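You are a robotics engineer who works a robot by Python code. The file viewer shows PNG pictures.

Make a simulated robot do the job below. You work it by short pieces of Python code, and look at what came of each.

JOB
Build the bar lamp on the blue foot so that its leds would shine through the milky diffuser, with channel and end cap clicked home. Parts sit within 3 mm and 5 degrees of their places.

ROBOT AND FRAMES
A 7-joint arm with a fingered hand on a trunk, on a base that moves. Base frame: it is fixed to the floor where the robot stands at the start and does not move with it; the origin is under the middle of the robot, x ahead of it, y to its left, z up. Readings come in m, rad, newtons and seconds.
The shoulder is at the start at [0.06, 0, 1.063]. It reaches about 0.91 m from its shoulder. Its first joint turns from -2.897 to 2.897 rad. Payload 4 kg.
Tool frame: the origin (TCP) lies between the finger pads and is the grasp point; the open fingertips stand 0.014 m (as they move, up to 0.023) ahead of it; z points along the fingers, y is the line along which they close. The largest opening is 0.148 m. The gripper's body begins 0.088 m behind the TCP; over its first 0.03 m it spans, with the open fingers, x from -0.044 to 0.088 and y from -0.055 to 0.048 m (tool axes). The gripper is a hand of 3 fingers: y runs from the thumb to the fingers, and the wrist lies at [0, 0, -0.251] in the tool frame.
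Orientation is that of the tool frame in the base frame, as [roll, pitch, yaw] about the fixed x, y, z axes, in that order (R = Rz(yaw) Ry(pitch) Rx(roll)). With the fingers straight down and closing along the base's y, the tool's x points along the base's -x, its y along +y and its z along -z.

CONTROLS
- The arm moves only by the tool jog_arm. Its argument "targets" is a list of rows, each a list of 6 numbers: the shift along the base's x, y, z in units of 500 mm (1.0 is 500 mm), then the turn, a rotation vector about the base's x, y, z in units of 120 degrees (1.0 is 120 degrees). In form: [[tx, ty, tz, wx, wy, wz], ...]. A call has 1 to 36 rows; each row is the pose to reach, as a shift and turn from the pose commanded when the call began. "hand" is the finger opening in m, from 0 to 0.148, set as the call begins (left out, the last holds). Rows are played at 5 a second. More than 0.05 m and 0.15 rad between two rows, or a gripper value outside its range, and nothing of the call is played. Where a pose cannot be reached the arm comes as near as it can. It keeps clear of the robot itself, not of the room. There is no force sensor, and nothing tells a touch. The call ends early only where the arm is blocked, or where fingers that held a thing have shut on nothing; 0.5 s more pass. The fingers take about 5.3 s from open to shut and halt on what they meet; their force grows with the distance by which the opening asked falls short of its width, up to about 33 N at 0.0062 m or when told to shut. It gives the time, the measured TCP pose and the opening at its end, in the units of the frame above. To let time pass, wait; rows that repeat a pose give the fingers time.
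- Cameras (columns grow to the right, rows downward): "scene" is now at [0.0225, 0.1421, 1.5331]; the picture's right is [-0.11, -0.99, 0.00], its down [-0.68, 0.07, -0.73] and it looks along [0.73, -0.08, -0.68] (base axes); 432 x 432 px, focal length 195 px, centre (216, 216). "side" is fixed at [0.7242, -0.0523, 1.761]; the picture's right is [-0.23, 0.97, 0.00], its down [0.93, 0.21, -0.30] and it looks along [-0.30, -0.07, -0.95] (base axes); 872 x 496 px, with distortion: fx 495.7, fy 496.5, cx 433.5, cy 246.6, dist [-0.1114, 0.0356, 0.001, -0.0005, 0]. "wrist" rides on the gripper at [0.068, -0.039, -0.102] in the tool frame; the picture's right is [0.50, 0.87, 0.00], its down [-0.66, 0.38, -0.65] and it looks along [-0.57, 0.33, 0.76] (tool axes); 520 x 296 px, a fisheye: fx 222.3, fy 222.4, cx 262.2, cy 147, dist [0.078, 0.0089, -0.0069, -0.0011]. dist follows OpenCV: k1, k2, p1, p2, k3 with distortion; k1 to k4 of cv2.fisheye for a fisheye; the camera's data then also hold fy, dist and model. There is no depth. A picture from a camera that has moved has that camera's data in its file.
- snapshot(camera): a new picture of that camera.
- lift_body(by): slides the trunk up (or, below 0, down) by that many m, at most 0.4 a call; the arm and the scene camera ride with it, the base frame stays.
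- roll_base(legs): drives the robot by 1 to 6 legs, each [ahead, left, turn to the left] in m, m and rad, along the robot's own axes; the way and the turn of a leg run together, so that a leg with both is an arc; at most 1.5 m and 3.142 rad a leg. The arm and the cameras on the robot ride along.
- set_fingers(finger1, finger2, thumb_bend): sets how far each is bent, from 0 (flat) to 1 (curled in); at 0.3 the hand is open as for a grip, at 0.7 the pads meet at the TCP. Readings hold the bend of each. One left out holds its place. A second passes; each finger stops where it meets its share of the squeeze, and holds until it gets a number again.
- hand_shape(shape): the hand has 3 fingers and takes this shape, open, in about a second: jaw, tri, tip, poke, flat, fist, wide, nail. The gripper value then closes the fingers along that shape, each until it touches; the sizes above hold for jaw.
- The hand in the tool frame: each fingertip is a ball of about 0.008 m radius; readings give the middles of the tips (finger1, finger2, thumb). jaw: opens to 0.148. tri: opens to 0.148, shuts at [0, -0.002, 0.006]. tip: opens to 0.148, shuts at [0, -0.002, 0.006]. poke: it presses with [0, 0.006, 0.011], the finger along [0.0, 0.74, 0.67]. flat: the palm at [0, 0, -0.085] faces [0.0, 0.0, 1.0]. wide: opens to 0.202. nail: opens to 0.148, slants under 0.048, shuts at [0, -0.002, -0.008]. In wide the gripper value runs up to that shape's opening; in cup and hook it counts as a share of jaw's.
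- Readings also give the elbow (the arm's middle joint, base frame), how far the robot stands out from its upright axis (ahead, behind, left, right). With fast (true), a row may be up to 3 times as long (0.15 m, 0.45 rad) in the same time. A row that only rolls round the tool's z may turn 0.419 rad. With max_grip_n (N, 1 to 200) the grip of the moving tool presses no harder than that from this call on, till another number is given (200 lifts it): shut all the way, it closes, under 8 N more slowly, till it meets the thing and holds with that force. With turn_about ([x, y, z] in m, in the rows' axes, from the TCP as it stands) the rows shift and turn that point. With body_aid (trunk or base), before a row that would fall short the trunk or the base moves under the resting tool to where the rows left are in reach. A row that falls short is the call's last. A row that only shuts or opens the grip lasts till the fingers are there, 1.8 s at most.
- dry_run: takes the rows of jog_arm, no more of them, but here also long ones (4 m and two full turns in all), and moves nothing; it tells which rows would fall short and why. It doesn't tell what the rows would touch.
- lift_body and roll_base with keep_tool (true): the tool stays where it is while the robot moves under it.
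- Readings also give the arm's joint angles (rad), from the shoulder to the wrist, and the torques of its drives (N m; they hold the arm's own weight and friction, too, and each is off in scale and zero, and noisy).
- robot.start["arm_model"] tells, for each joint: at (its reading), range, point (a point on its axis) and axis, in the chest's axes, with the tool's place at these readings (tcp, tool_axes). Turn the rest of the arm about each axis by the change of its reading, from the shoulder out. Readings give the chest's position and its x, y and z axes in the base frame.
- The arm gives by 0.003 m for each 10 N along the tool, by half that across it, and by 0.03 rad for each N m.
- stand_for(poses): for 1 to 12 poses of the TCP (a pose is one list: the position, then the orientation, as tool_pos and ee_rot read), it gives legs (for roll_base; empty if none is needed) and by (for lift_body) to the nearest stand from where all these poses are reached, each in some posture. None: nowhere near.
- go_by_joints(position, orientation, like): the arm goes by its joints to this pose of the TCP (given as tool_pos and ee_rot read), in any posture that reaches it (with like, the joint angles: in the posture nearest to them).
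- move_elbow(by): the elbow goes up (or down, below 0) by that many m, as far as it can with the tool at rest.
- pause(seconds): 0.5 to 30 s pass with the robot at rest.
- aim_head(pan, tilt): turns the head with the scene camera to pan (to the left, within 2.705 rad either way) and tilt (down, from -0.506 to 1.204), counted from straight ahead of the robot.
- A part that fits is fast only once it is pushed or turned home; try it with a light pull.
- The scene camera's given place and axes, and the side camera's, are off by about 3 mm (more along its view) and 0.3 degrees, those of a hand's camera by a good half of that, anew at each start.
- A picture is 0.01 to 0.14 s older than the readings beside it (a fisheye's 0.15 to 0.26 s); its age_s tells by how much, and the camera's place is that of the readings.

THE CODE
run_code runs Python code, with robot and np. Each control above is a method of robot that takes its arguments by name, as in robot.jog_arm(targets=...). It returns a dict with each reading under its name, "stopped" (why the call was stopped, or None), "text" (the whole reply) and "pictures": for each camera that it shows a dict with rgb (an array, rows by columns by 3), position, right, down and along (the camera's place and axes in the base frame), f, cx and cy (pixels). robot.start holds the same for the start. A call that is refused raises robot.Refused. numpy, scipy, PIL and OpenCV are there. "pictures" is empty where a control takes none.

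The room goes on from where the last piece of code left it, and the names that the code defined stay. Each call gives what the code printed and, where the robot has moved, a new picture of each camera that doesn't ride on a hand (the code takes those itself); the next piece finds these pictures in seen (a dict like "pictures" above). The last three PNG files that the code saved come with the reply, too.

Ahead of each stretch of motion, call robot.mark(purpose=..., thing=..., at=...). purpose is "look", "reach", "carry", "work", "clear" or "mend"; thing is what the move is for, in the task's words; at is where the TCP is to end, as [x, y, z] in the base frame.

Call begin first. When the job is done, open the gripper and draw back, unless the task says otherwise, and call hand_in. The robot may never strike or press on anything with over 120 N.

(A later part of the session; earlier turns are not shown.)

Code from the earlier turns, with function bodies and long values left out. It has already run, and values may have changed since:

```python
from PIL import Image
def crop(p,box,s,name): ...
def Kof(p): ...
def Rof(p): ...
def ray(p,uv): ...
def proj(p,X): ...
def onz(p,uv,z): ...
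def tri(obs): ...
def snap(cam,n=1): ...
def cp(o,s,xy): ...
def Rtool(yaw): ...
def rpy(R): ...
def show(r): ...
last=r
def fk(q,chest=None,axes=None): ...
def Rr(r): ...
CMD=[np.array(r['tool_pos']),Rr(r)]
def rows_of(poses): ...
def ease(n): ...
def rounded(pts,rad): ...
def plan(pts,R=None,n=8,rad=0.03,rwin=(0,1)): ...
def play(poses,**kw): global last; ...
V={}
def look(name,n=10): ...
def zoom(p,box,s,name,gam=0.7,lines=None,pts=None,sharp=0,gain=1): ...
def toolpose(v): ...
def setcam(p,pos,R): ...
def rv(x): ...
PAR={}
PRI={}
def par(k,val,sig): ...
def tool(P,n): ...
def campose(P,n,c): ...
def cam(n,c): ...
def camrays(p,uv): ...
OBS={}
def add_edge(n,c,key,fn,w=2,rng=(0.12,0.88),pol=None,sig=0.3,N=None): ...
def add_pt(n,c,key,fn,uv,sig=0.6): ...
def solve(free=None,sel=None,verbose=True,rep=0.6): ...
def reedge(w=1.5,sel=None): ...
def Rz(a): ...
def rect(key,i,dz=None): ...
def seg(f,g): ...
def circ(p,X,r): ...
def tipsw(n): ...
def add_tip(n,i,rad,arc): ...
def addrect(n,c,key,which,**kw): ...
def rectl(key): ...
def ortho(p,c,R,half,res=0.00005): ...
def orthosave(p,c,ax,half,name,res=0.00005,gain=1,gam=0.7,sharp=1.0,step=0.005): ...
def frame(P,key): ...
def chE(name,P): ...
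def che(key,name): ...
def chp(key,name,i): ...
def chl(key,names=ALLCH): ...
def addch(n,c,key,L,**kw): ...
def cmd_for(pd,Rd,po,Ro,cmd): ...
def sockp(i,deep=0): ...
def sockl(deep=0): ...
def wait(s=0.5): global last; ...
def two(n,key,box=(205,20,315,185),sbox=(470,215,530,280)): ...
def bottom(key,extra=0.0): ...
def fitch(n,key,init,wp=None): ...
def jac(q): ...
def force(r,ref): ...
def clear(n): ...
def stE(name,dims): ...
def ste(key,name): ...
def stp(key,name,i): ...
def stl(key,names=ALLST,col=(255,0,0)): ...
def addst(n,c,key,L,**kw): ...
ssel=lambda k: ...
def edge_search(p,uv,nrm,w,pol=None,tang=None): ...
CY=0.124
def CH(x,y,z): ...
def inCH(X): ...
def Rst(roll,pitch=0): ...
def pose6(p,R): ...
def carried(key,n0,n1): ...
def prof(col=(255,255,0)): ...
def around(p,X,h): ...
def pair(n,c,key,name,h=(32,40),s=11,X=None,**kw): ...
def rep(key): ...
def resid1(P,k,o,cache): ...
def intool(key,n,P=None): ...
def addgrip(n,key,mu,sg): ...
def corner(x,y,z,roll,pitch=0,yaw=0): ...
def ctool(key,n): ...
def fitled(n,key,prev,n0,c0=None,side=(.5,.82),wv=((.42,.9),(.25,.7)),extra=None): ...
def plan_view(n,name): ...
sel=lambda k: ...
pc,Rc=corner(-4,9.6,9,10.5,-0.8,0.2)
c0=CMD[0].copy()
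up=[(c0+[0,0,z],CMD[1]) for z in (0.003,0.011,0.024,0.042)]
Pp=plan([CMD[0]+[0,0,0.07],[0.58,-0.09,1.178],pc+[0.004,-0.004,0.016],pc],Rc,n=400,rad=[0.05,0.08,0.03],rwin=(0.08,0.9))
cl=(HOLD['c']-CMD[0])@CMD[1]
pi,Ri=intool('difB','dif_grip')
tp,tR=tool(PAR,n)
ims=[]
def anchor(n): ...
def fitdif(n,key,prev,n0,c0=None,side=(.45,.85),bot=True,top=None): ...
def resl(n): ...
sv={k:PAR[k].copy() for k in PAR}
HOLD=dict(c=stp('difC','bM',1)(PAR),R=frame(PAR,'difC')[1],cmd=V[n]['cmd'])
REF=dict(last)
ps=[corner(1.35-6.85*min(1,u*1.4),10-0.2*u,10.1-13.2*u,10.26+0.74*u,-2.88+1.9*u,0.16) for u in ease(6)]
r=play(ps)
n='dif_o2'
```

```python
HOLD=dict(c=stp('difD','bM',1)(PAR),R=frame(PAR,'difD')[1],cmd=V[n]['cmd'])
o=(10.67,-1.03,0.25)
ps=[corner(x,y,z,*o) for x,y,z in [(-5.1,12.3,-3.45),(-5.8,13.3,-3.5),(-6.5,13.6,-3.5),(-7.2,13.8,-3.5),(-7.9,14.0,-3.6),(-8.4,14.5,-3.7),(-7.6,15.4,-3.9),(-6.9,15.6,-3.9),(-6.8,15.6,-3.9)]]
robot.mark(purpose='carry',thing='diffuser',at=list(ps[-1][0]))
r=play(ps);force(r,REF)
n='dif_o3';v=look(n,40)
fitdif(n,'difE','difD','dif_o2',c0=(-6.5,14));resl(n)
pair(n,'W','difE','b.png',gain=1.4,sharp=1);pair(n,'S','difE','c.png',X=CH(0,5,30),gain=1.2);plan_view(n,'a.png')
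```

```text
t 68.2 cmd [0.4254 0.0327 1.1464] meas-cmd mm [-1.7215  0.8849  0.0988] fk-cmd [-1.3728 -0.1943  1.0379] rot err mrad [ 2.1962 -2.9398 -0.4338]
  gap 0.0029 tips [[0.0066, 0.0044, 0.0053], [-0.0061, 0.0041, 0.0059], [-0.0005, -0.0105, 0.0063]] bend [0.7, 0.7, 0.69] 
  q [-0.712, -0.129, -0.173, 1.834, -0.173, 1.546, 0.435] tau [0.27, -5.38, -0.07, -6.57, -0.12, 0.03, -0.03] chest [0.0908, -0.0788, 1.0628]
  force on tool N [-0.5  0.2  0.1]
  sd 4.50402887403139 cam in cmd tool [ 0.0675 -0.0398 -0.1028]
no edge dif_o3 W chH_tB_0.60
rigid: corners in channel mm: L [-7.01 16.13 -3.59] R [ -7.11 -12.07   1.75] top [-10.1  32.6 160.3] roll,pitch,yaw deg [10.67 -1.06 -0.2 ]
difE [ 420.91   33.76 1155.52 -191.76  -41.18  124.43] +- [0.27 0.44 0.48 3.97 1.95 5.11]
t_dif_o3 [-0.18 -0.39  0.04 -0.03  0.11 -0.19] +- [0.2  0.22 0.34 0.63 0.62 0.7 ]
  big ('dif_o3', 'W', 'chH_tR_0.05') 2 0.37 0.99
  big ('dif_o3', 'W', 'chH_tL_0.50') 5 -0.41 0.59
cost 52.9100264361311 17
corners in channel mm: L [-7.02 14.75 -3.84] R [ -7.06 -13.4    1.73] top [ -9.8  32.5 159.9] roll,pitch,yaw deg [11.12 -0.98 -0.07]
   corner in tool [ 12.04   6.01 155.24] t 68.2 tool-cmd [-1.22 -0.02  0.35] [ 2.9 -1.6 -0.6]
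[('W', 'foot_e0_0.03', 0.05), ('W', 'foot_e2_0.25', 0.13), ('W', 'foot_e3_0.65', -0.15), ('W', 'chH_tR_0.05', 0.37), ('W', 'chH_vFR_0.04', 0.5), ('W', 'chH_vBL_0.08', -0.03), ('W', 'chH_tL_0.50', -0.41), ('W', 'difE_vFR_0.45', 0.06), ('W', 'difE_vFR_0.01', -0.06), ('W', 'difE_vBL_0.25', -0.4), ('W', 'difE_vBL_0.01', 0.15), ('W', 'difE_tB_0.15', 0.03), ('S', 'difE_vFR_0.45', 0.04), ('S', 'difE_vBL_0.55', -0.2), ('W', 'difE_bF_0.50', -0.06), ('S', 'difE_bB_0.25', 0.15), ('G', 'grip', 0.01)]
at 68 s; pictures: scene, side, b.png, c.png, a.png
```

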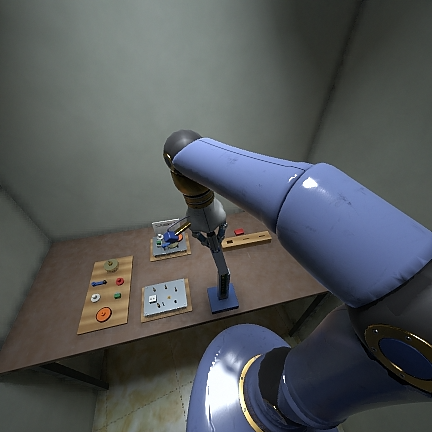

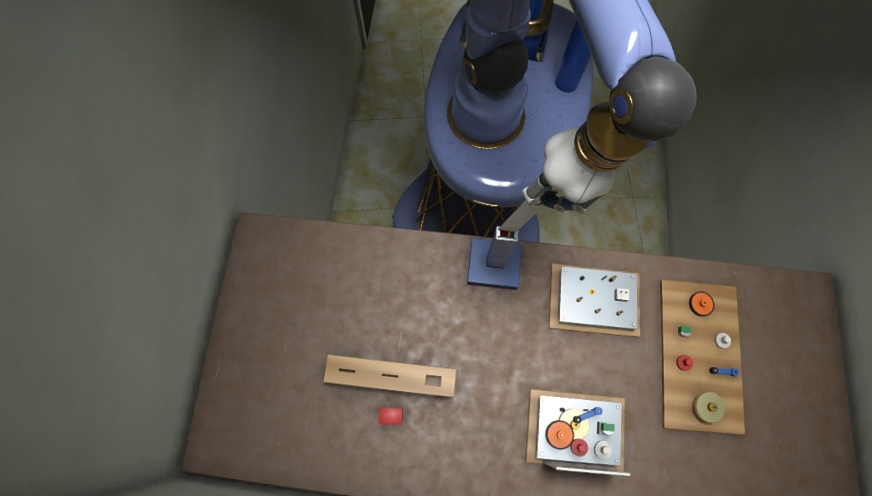

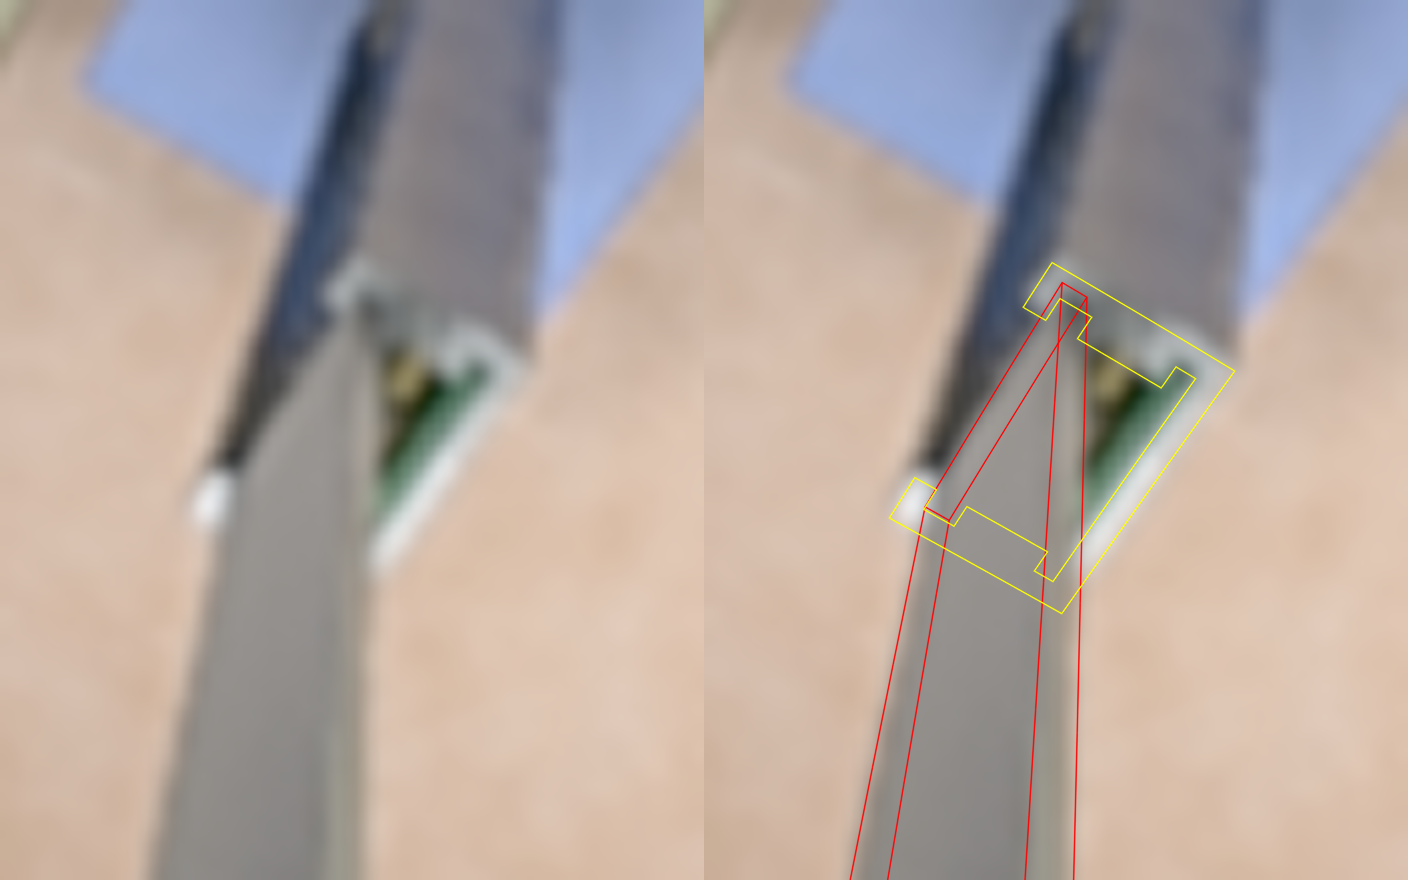

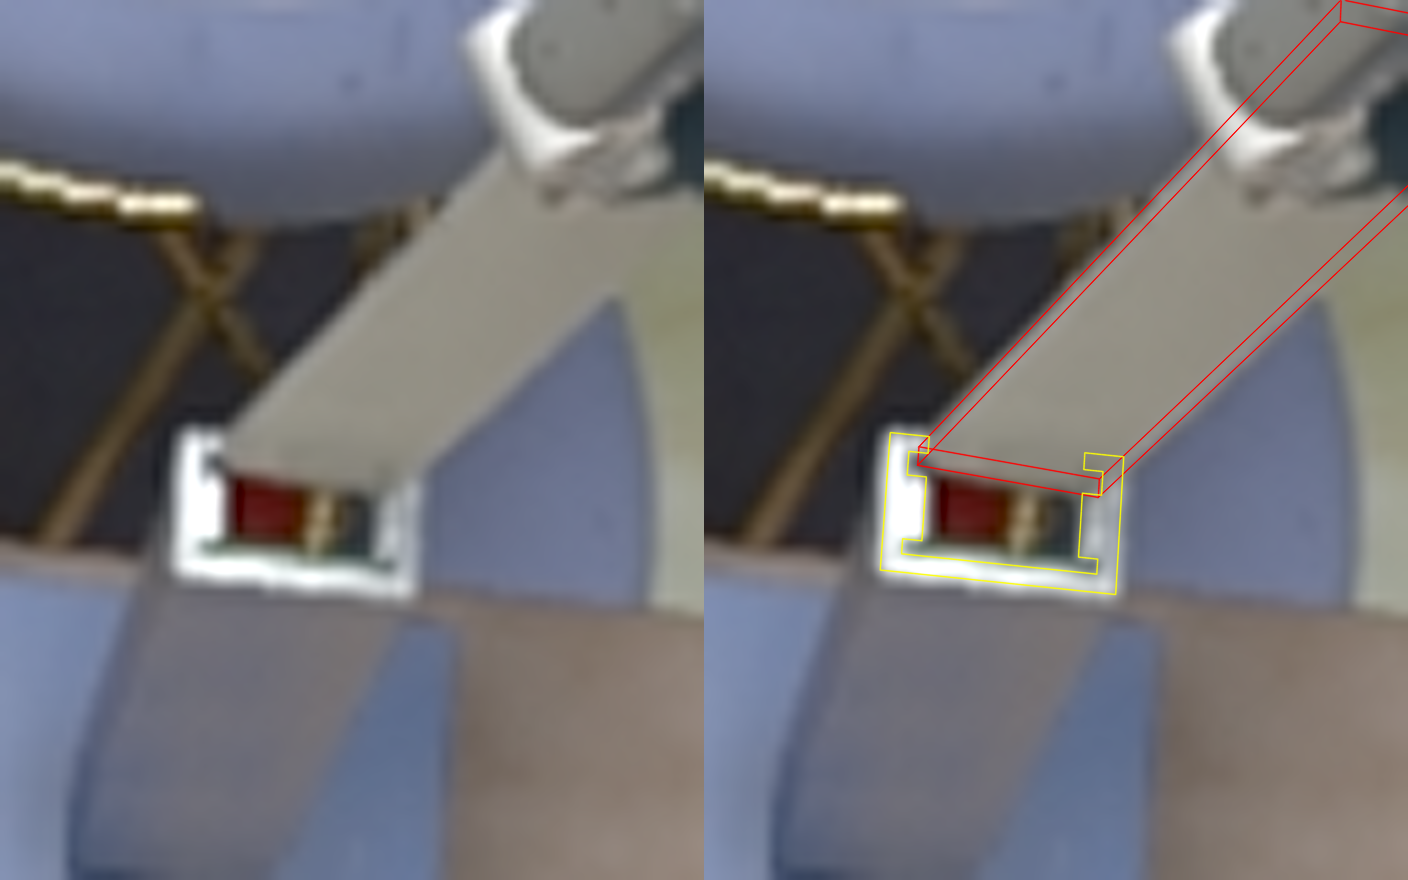

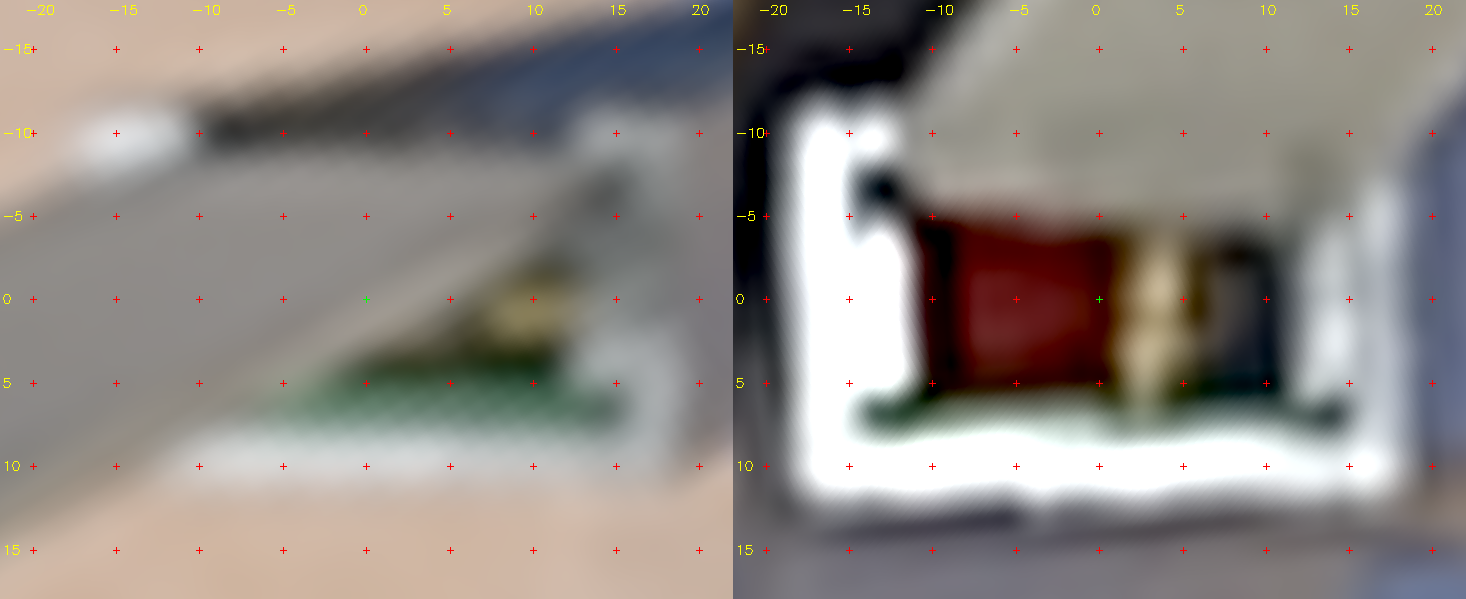

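```python
ps=[corner(-6.8+0.3*u,15.6+0.6*u,-3.9,10.67*(1-u),-1.03+0.9*u,0.25) for u in ease(7)]
ps+=[corner(-6.5,16.1,z,0,-0.13,0.25) for z in (-4.8,-5.6,-6)]
robot.mark(purpose='carry',thing='diffuser',at=list(ps[-1][0]))
r=play(ps);force(r,REF)
n='dif_o4';v=look(n,40)
fitdif(n,'difF','difE','dif_o3',c0=(-6.7,14.5),side=(.55,.85),bot=False);resl(n)
pair(n,'W','difF','b.png',gain=1.4,sharp=1);pair(n,'S','difF','c.png',X=CH(0,5,30),gain=1.2);plan_view(n,'a.png')
```

```text
t 70.4 cmd [0.4318 0.0049 1.1444] meas-cmd mm [-1.2653 -2.002   1.5759] fk-cmd [-1.4747 -0.2583  1.5262] rot err mrad [-3.585   1.3333 -2.3881]
  gap 0.0029 tips [[0.0066, 0.0044, 0.0053], [-0.0061, 0.0041, 0.0059], [-0.0005, -0.0105, 0.0063]] bend [0.7, 0.7, 0.69] 
  q [-0.641, -0.173, -0.304, 1.862, -0.042, 1.504, 0.22] tau [-0.24, -4.46, 0.57, -6.15, 0.09, -0.01, 0.03] chest [0.0908, -0.0788, 1.0628]
  force on tool N [-0.3 -0.9  2. ]
  sd 4.203675252207712 cam in cmd tool [ 0.0666 -0.0405 -0.1032]
rigid: corners in channel mm: L [-7.09 13.73 -5.29] R [ -7.06 -14.96  -4.87] top [ -6.5   1.8 159. ] roll,pitch,yaw deg [0.84 0.21 0.07]
difF [ 427.92    3.73 1154.76   -8.93   -0.43  123.78] +- [0.29 0.42 0.66 3.92 2.79 5.25]
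t_dif_o4 [ 0.48  1.34 -0.14  0.94 -0.38 -0.1 ] +- [0.18 0.18 0.37 0.64 0.62 0.7 ]
cost 36.74027138023659 16
corners in channel mm: L [-6.69 14.74 -5.09] R [ -6.7  -13.96  -4.83] top [ -6.6   1.9 159.1] roll,pitch,yaw deg [ 0.51  0.04 -0.01]
   corner in tool [ 13.02   6.39 155.02] t 70.4 tool-cmd [-0.81 -0.69  1.25] [-3.2  2.3 -2.1]
[('W', 'foot_e0_0.03', -0.03), ('W', 'foot_e2_0.25', 0.09), ('W', 'foot_e3_0.65', -0.19), ('W', 'chH_tR_0.05', 0.19), ('W', 'chH_vFR_0.04', 0.26), ('W', 'chH_vBL_0.08', -0.22), ('W', 'chH_tL_0.50', 0.02), ('W', 'chH_tB_0.60', -0.17), ('W', 'difF_vFR_0.45', 0.03), ('W', 'difF_vFR_0.01', -0.03), ('W', 'difF_vBL_0.25', -0.1), ('W', 'difF_vBL_0.01', 0.07), ('W', 'difF_tB_0.15', 0.01), ('S', 'difF_vFR_0.55', 0.01), ('S', 'difF_vBL_0.65', -0.04), ('G', 'grip', -0.01)]
at 70 s; pictures: scene, side, b.png, c.png, a.png
```

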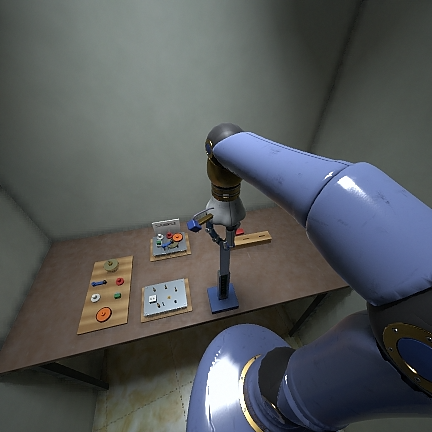

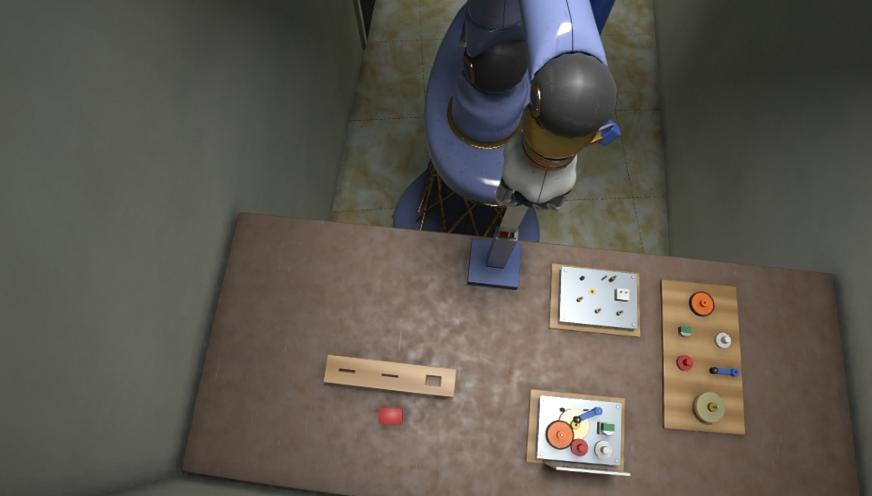

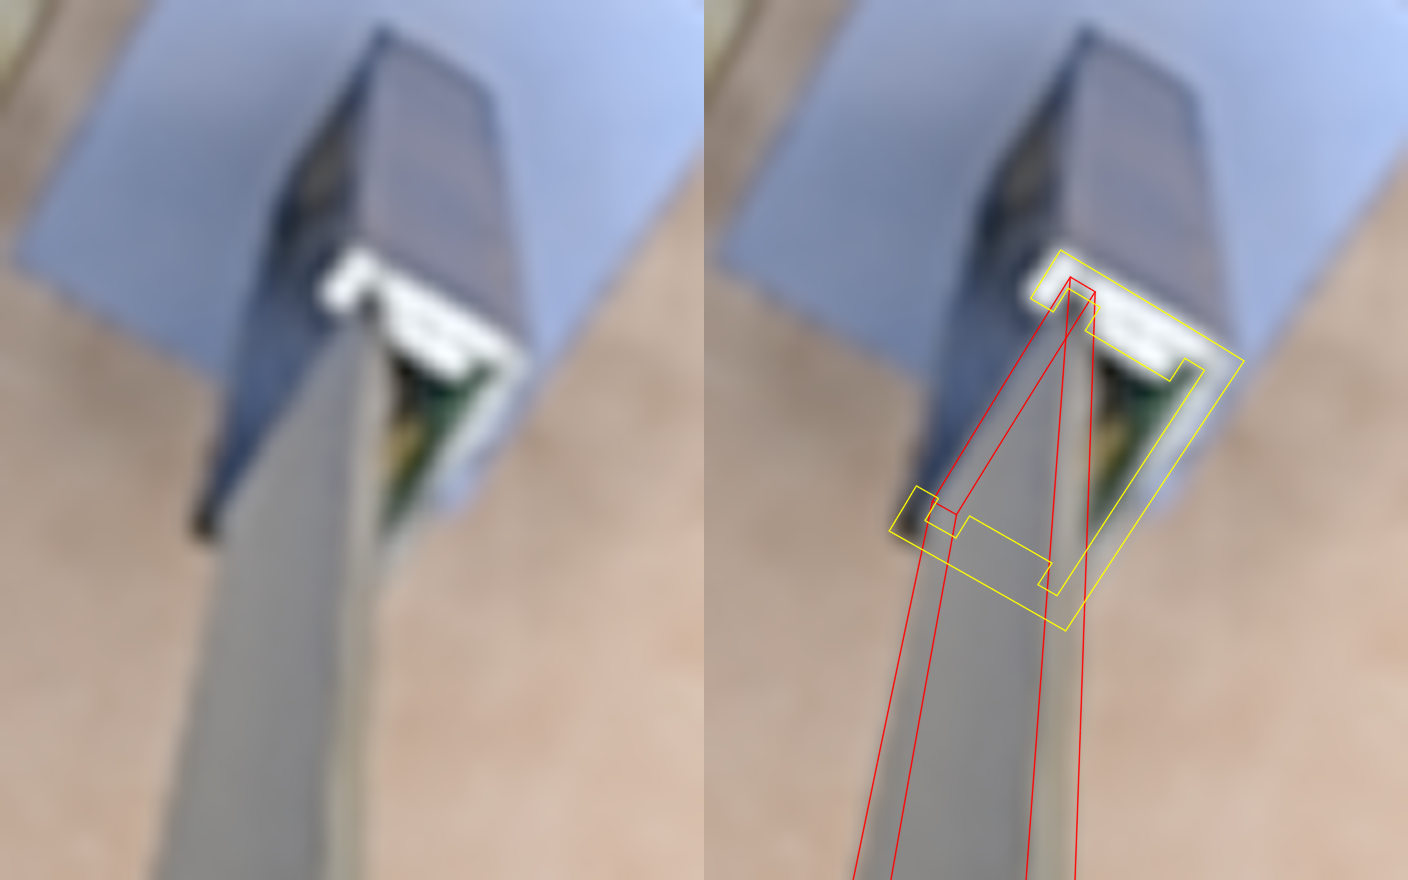

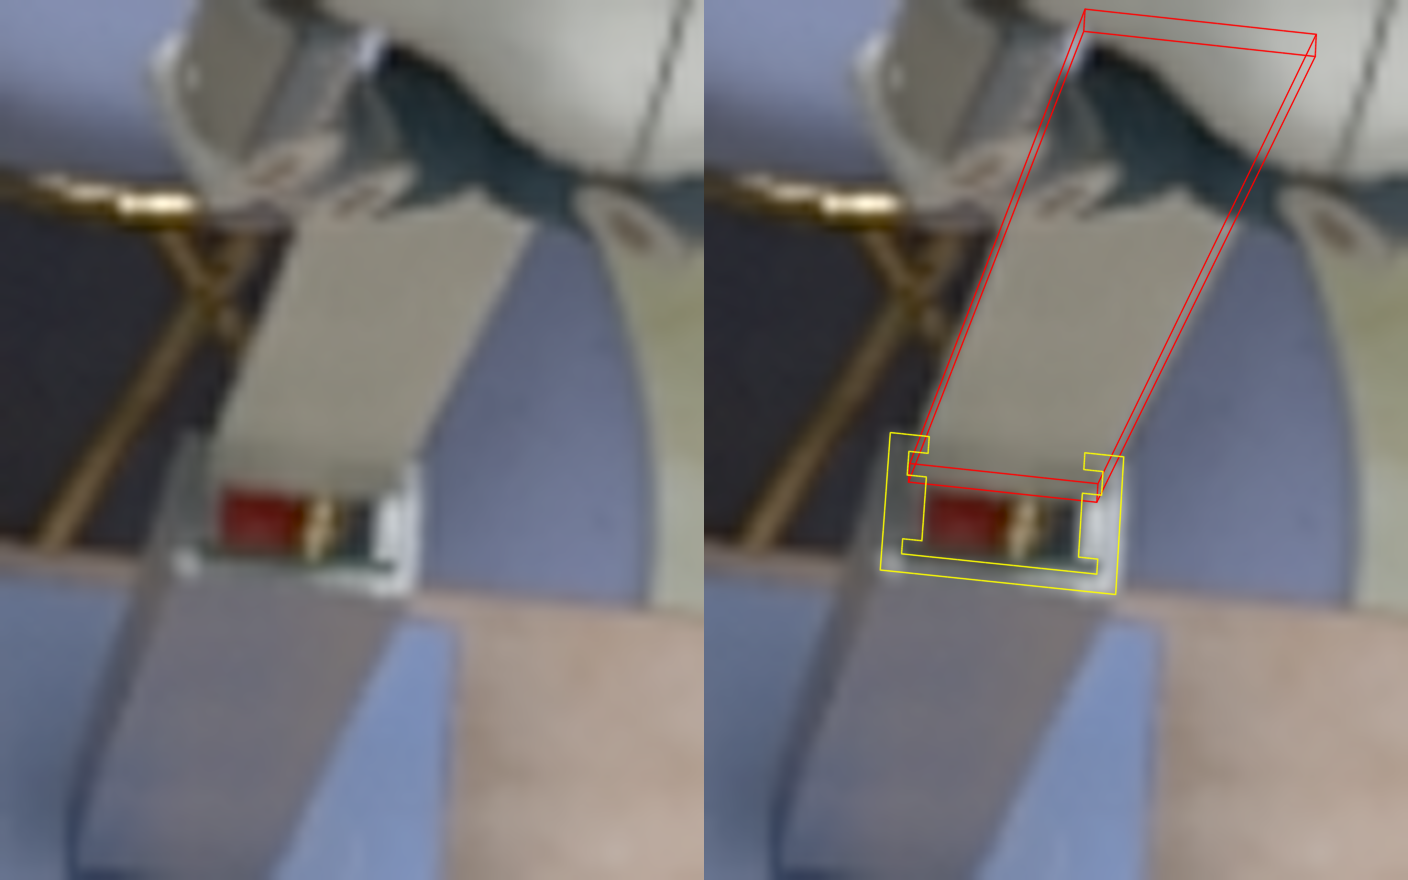

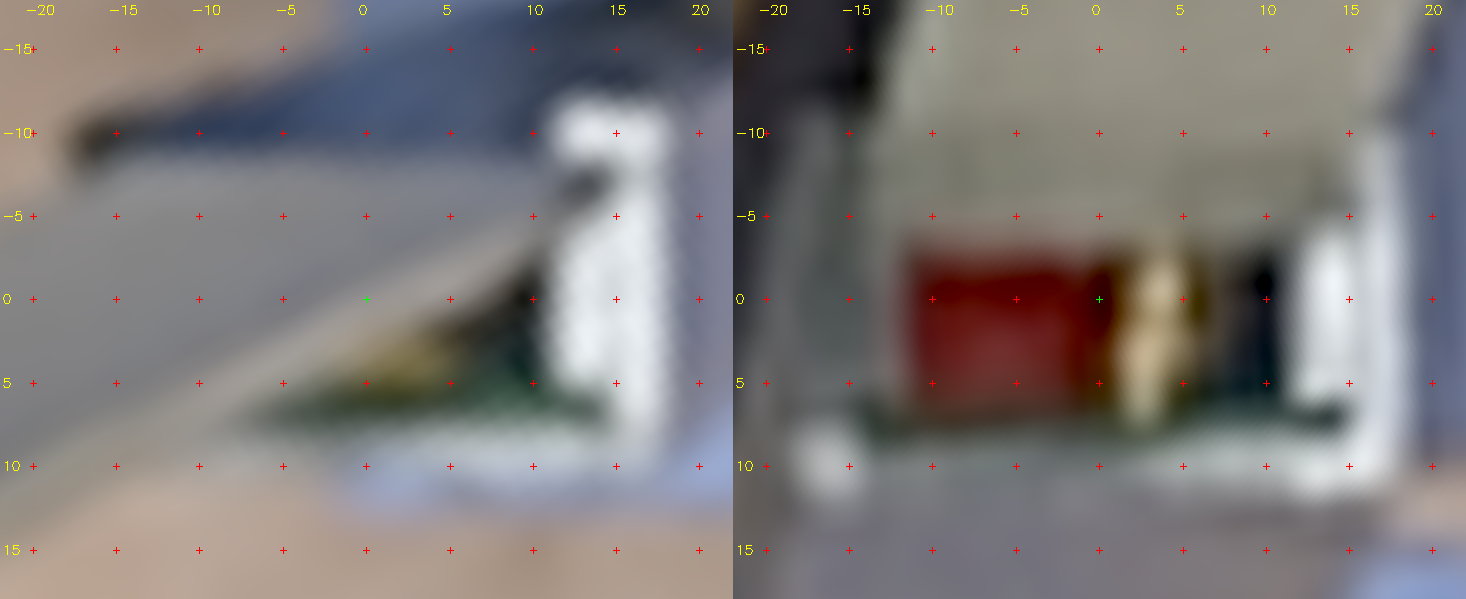

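```python
d=Rz(CY)@[0,-0.0015,0];pc=CMD[0]+d;pc[2]=1.0114
robot.mark(purpose='carry',thing='diffuser',at=list(pc))
r=play(plan([CMD[0]+d+[0,0,-0.012],pc],n=12,rad=0.01));force(r,V['led_o7']['r'])
n='dif_o5';v=look(n,20)
zoom(cam(n,'W'),(170,0,350,190),6,'a.png',gain=1.5)
zoom(cam(n,'C'),(200,245,250,320),14,'c.png',gain=1.5)
```

```text
t 73.1 cmd [0.432  0.0034 1.0114] meas-cmd mm [-2.4508 -0.3135  0.3   ] fk-cmd [-1.8808 -0.5836  1.7719] rot err mrad [ 4.4759  1.3623 -0.3847]
  gap 0.0035 tips [[0.0059, 0.0049, 0.0055], [-0.0061, 0.0041, 0.0059], [-0.0005, -0.0105, 0.0063]] bend [0.71, 0.7, 0.69] 
  q [-0.607, -0.08, -0.318, 2.197, -0.012, 1.079, 0.171] tau [-0.34, -5.69, 0.38, -5.62, 0.25, -0.07, -0.02] chest [0.0908, -0.0789, 1.0628]
  force on tool N [-1.3 -1.1  2. ]
  sd 3.6780479015963703 cam in cmd tool [ 0.0672 -0.0402 -0.1029]
at 73 s; pictures: scene, side, a.png, c.png
```

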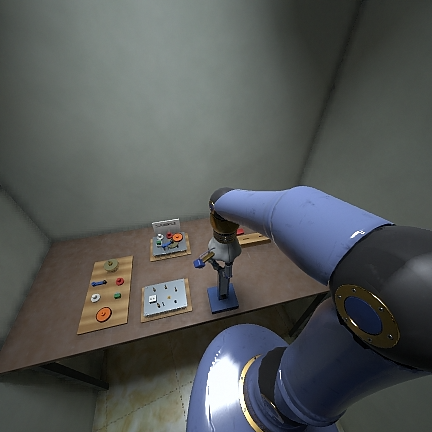

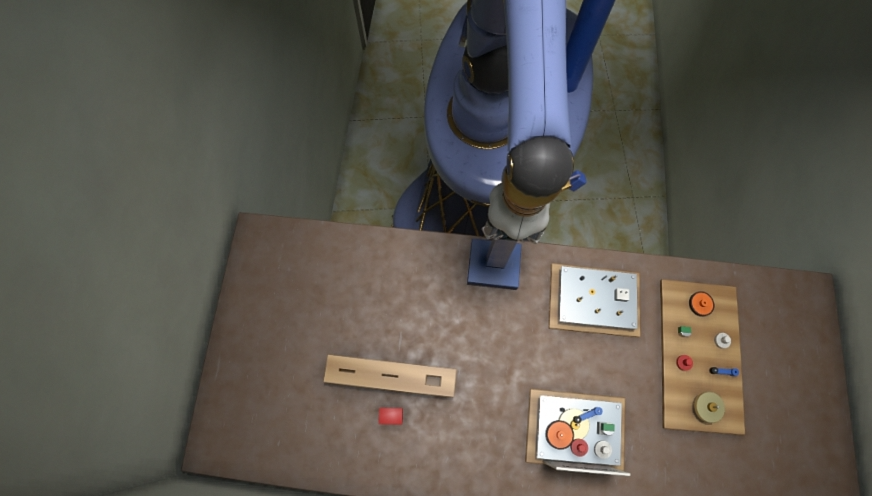

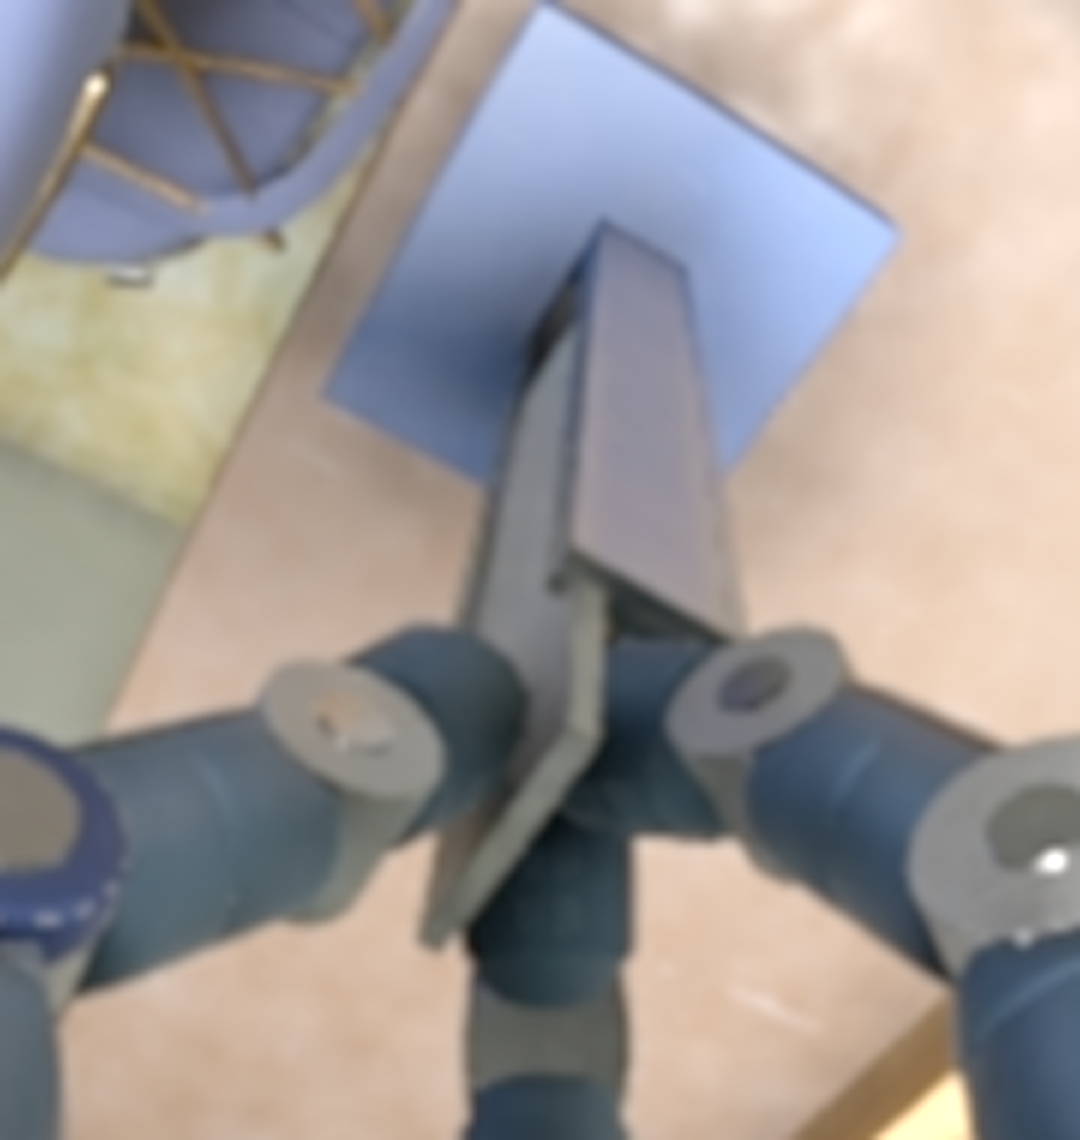

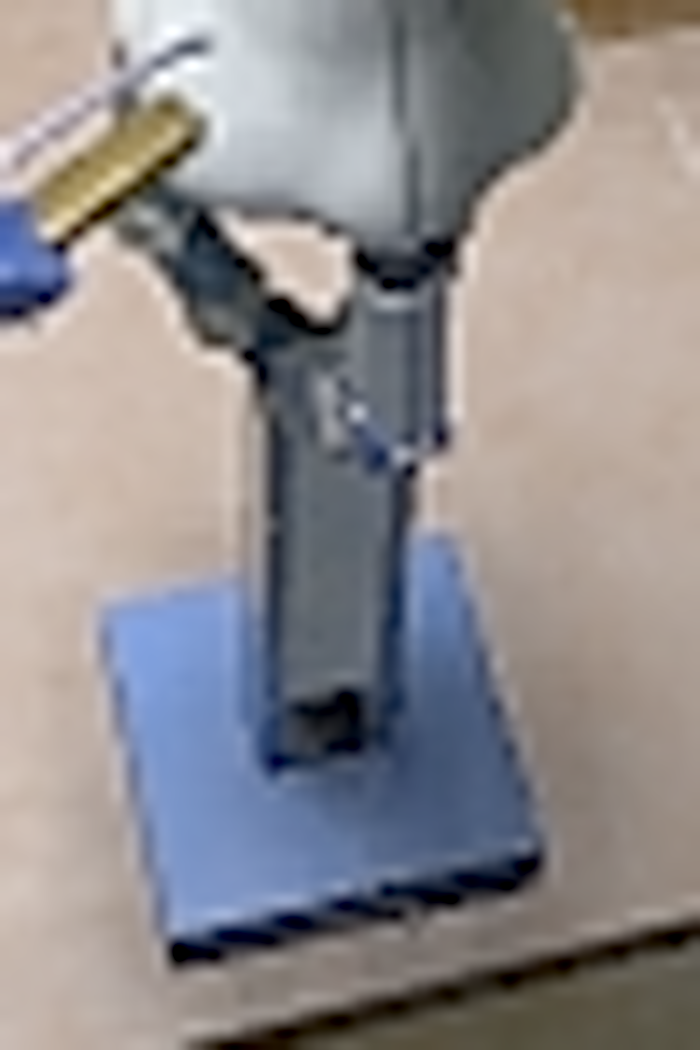

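```python
robot.mark(purpose='clear',thing='diffuser',at=list(CMD[0]+[0.002,0,0.018]))
r=play([(CMD[0]+[x,0,z],CMD[1]) for x,z in ((0,0),(0,0),(0,0.001),(0,0.004),(0.001,0.010),(0.002,0.016),(0.002,0.018))],hand=0.03)
n='dif_free';v=look(n,30)
zoom(cam(n,'W'),(190,0,330,150),7,'a.png',gain=1.5,sharp=1)
par('cap',[0.7625,-0.125,0.817,0.22,0.029,0.043],[.01,.01,.01,.1,.01,.01]);par('capz',[0.8],[.02])
RD=(1,-1,0);csel=lambda k:k[2].startswith('cap')
for w in (3,1.5):
    addrect('start','S','cap',range(4),pol=RD,w=w)
    for m in ('ch_up','dif_hover'): addrect(m,'W','cap',range(4),pol=RD,w=w)
    addrect('led_hover','W','cap',[(0,.1,.6),(2,.4,.9),3],pol=RD,w=w)
    solve(['cap'],csel)
m='dif_grip';addrect(m,'W','rack',[(0,.25,.8),(2,.2,.55)],pol=(1,.5,-.7));addrect(m,'W','cap',range(4),pol=RD,w=2.5);solve(['t_'+m],lambda k:k[0]==m)
ims=[]
def capl(): return [rectl('cap'),(np.array([rect('cap',i,'capz')(PAR) for i in range(5)]),(0,255,255))]
for m,c in (('ch_up','W'),('dif_grip','W'),('ch_near','W')):
    p=cam(m,c);b=around(p,PAR['cap'][:3],(24,24));col=[]
    for L in (None,capl()): zoom(p,b,10,'b.png',lines=L,gain=1.3,sharp=1);col.append(np.array(Image.open('b.png')))
    ims.append(np.vstack(col))
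Image.fromarray(np.hstack(ims)).save('b.png')
ims=[]
for m,c in (('dif_o1','C'),('dif_o1','S'),('rolled','W')):
    p=cam(m,c);b=around(p,PAR['cap'][:3],(16,16));col=[]
    for L in (None,capl()+[np.array([rect('rack',i,'capz')(PAR) for i in range(5)]),rectl('rack')]): zoom(p,b,15,'c.png',lines=L,gain=1.3);col.append(np.array(Image.open('c.png')))
    ims.append(np.vstack(col))
Image.fromarray(np.hstack(ims)).save('c.png')
```

```text
t 75.9 cmd [0.434  0.0034 1.0294] meas-cmd mm [-1.9508  0.2865  1.1   ] fk-cmd [-1.9004  0.2113  0.3797] rot err mrad [ 3.4847  1.2326 -1.3851]
  gap 0.03 tips [[0.0202, 0.0116, 0.0053], [-0.0204, 0.0126, 0.0055], [-0.0002, -0.0225, 0.0058]] bend [0.62, 0.62, 0.62] 
  q [-0.606, -0.096, -0.312, 2.157, -0.017, 1.134, 0.175] tau [-0.3, -5.28, 0.26, -6.17, 0.12, 0.08, -0.02] chest [0.0908, -0.0788, 1.0628]
  sd 4.536651360802822 cam in cmd tool [ 0.0674 -0.0406 -0.1029]
cap [ 763.66 -125.68  810.7   225.32   30.08   43.75] +- [0.23 0.12 0.6  8.81 0.22 0.23]
cost 14.45868116045466 15
cap [ 763.66 -125.68  810.7   224.11   30.06   43.75] +- [0.23 0.12 0.6  8.66 0.22 0.23]
cost 14.357279215393902 15
t_dif_grip [ 1.77  0.23  0.45  0.13 -0.85  0.  ] +- [0.16 0.19 0.33 0.68 0.68 0.69]
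cost 29.935880340261267 6
at 76 s; pictures: scene, side, a.png, b.png, c.png
```

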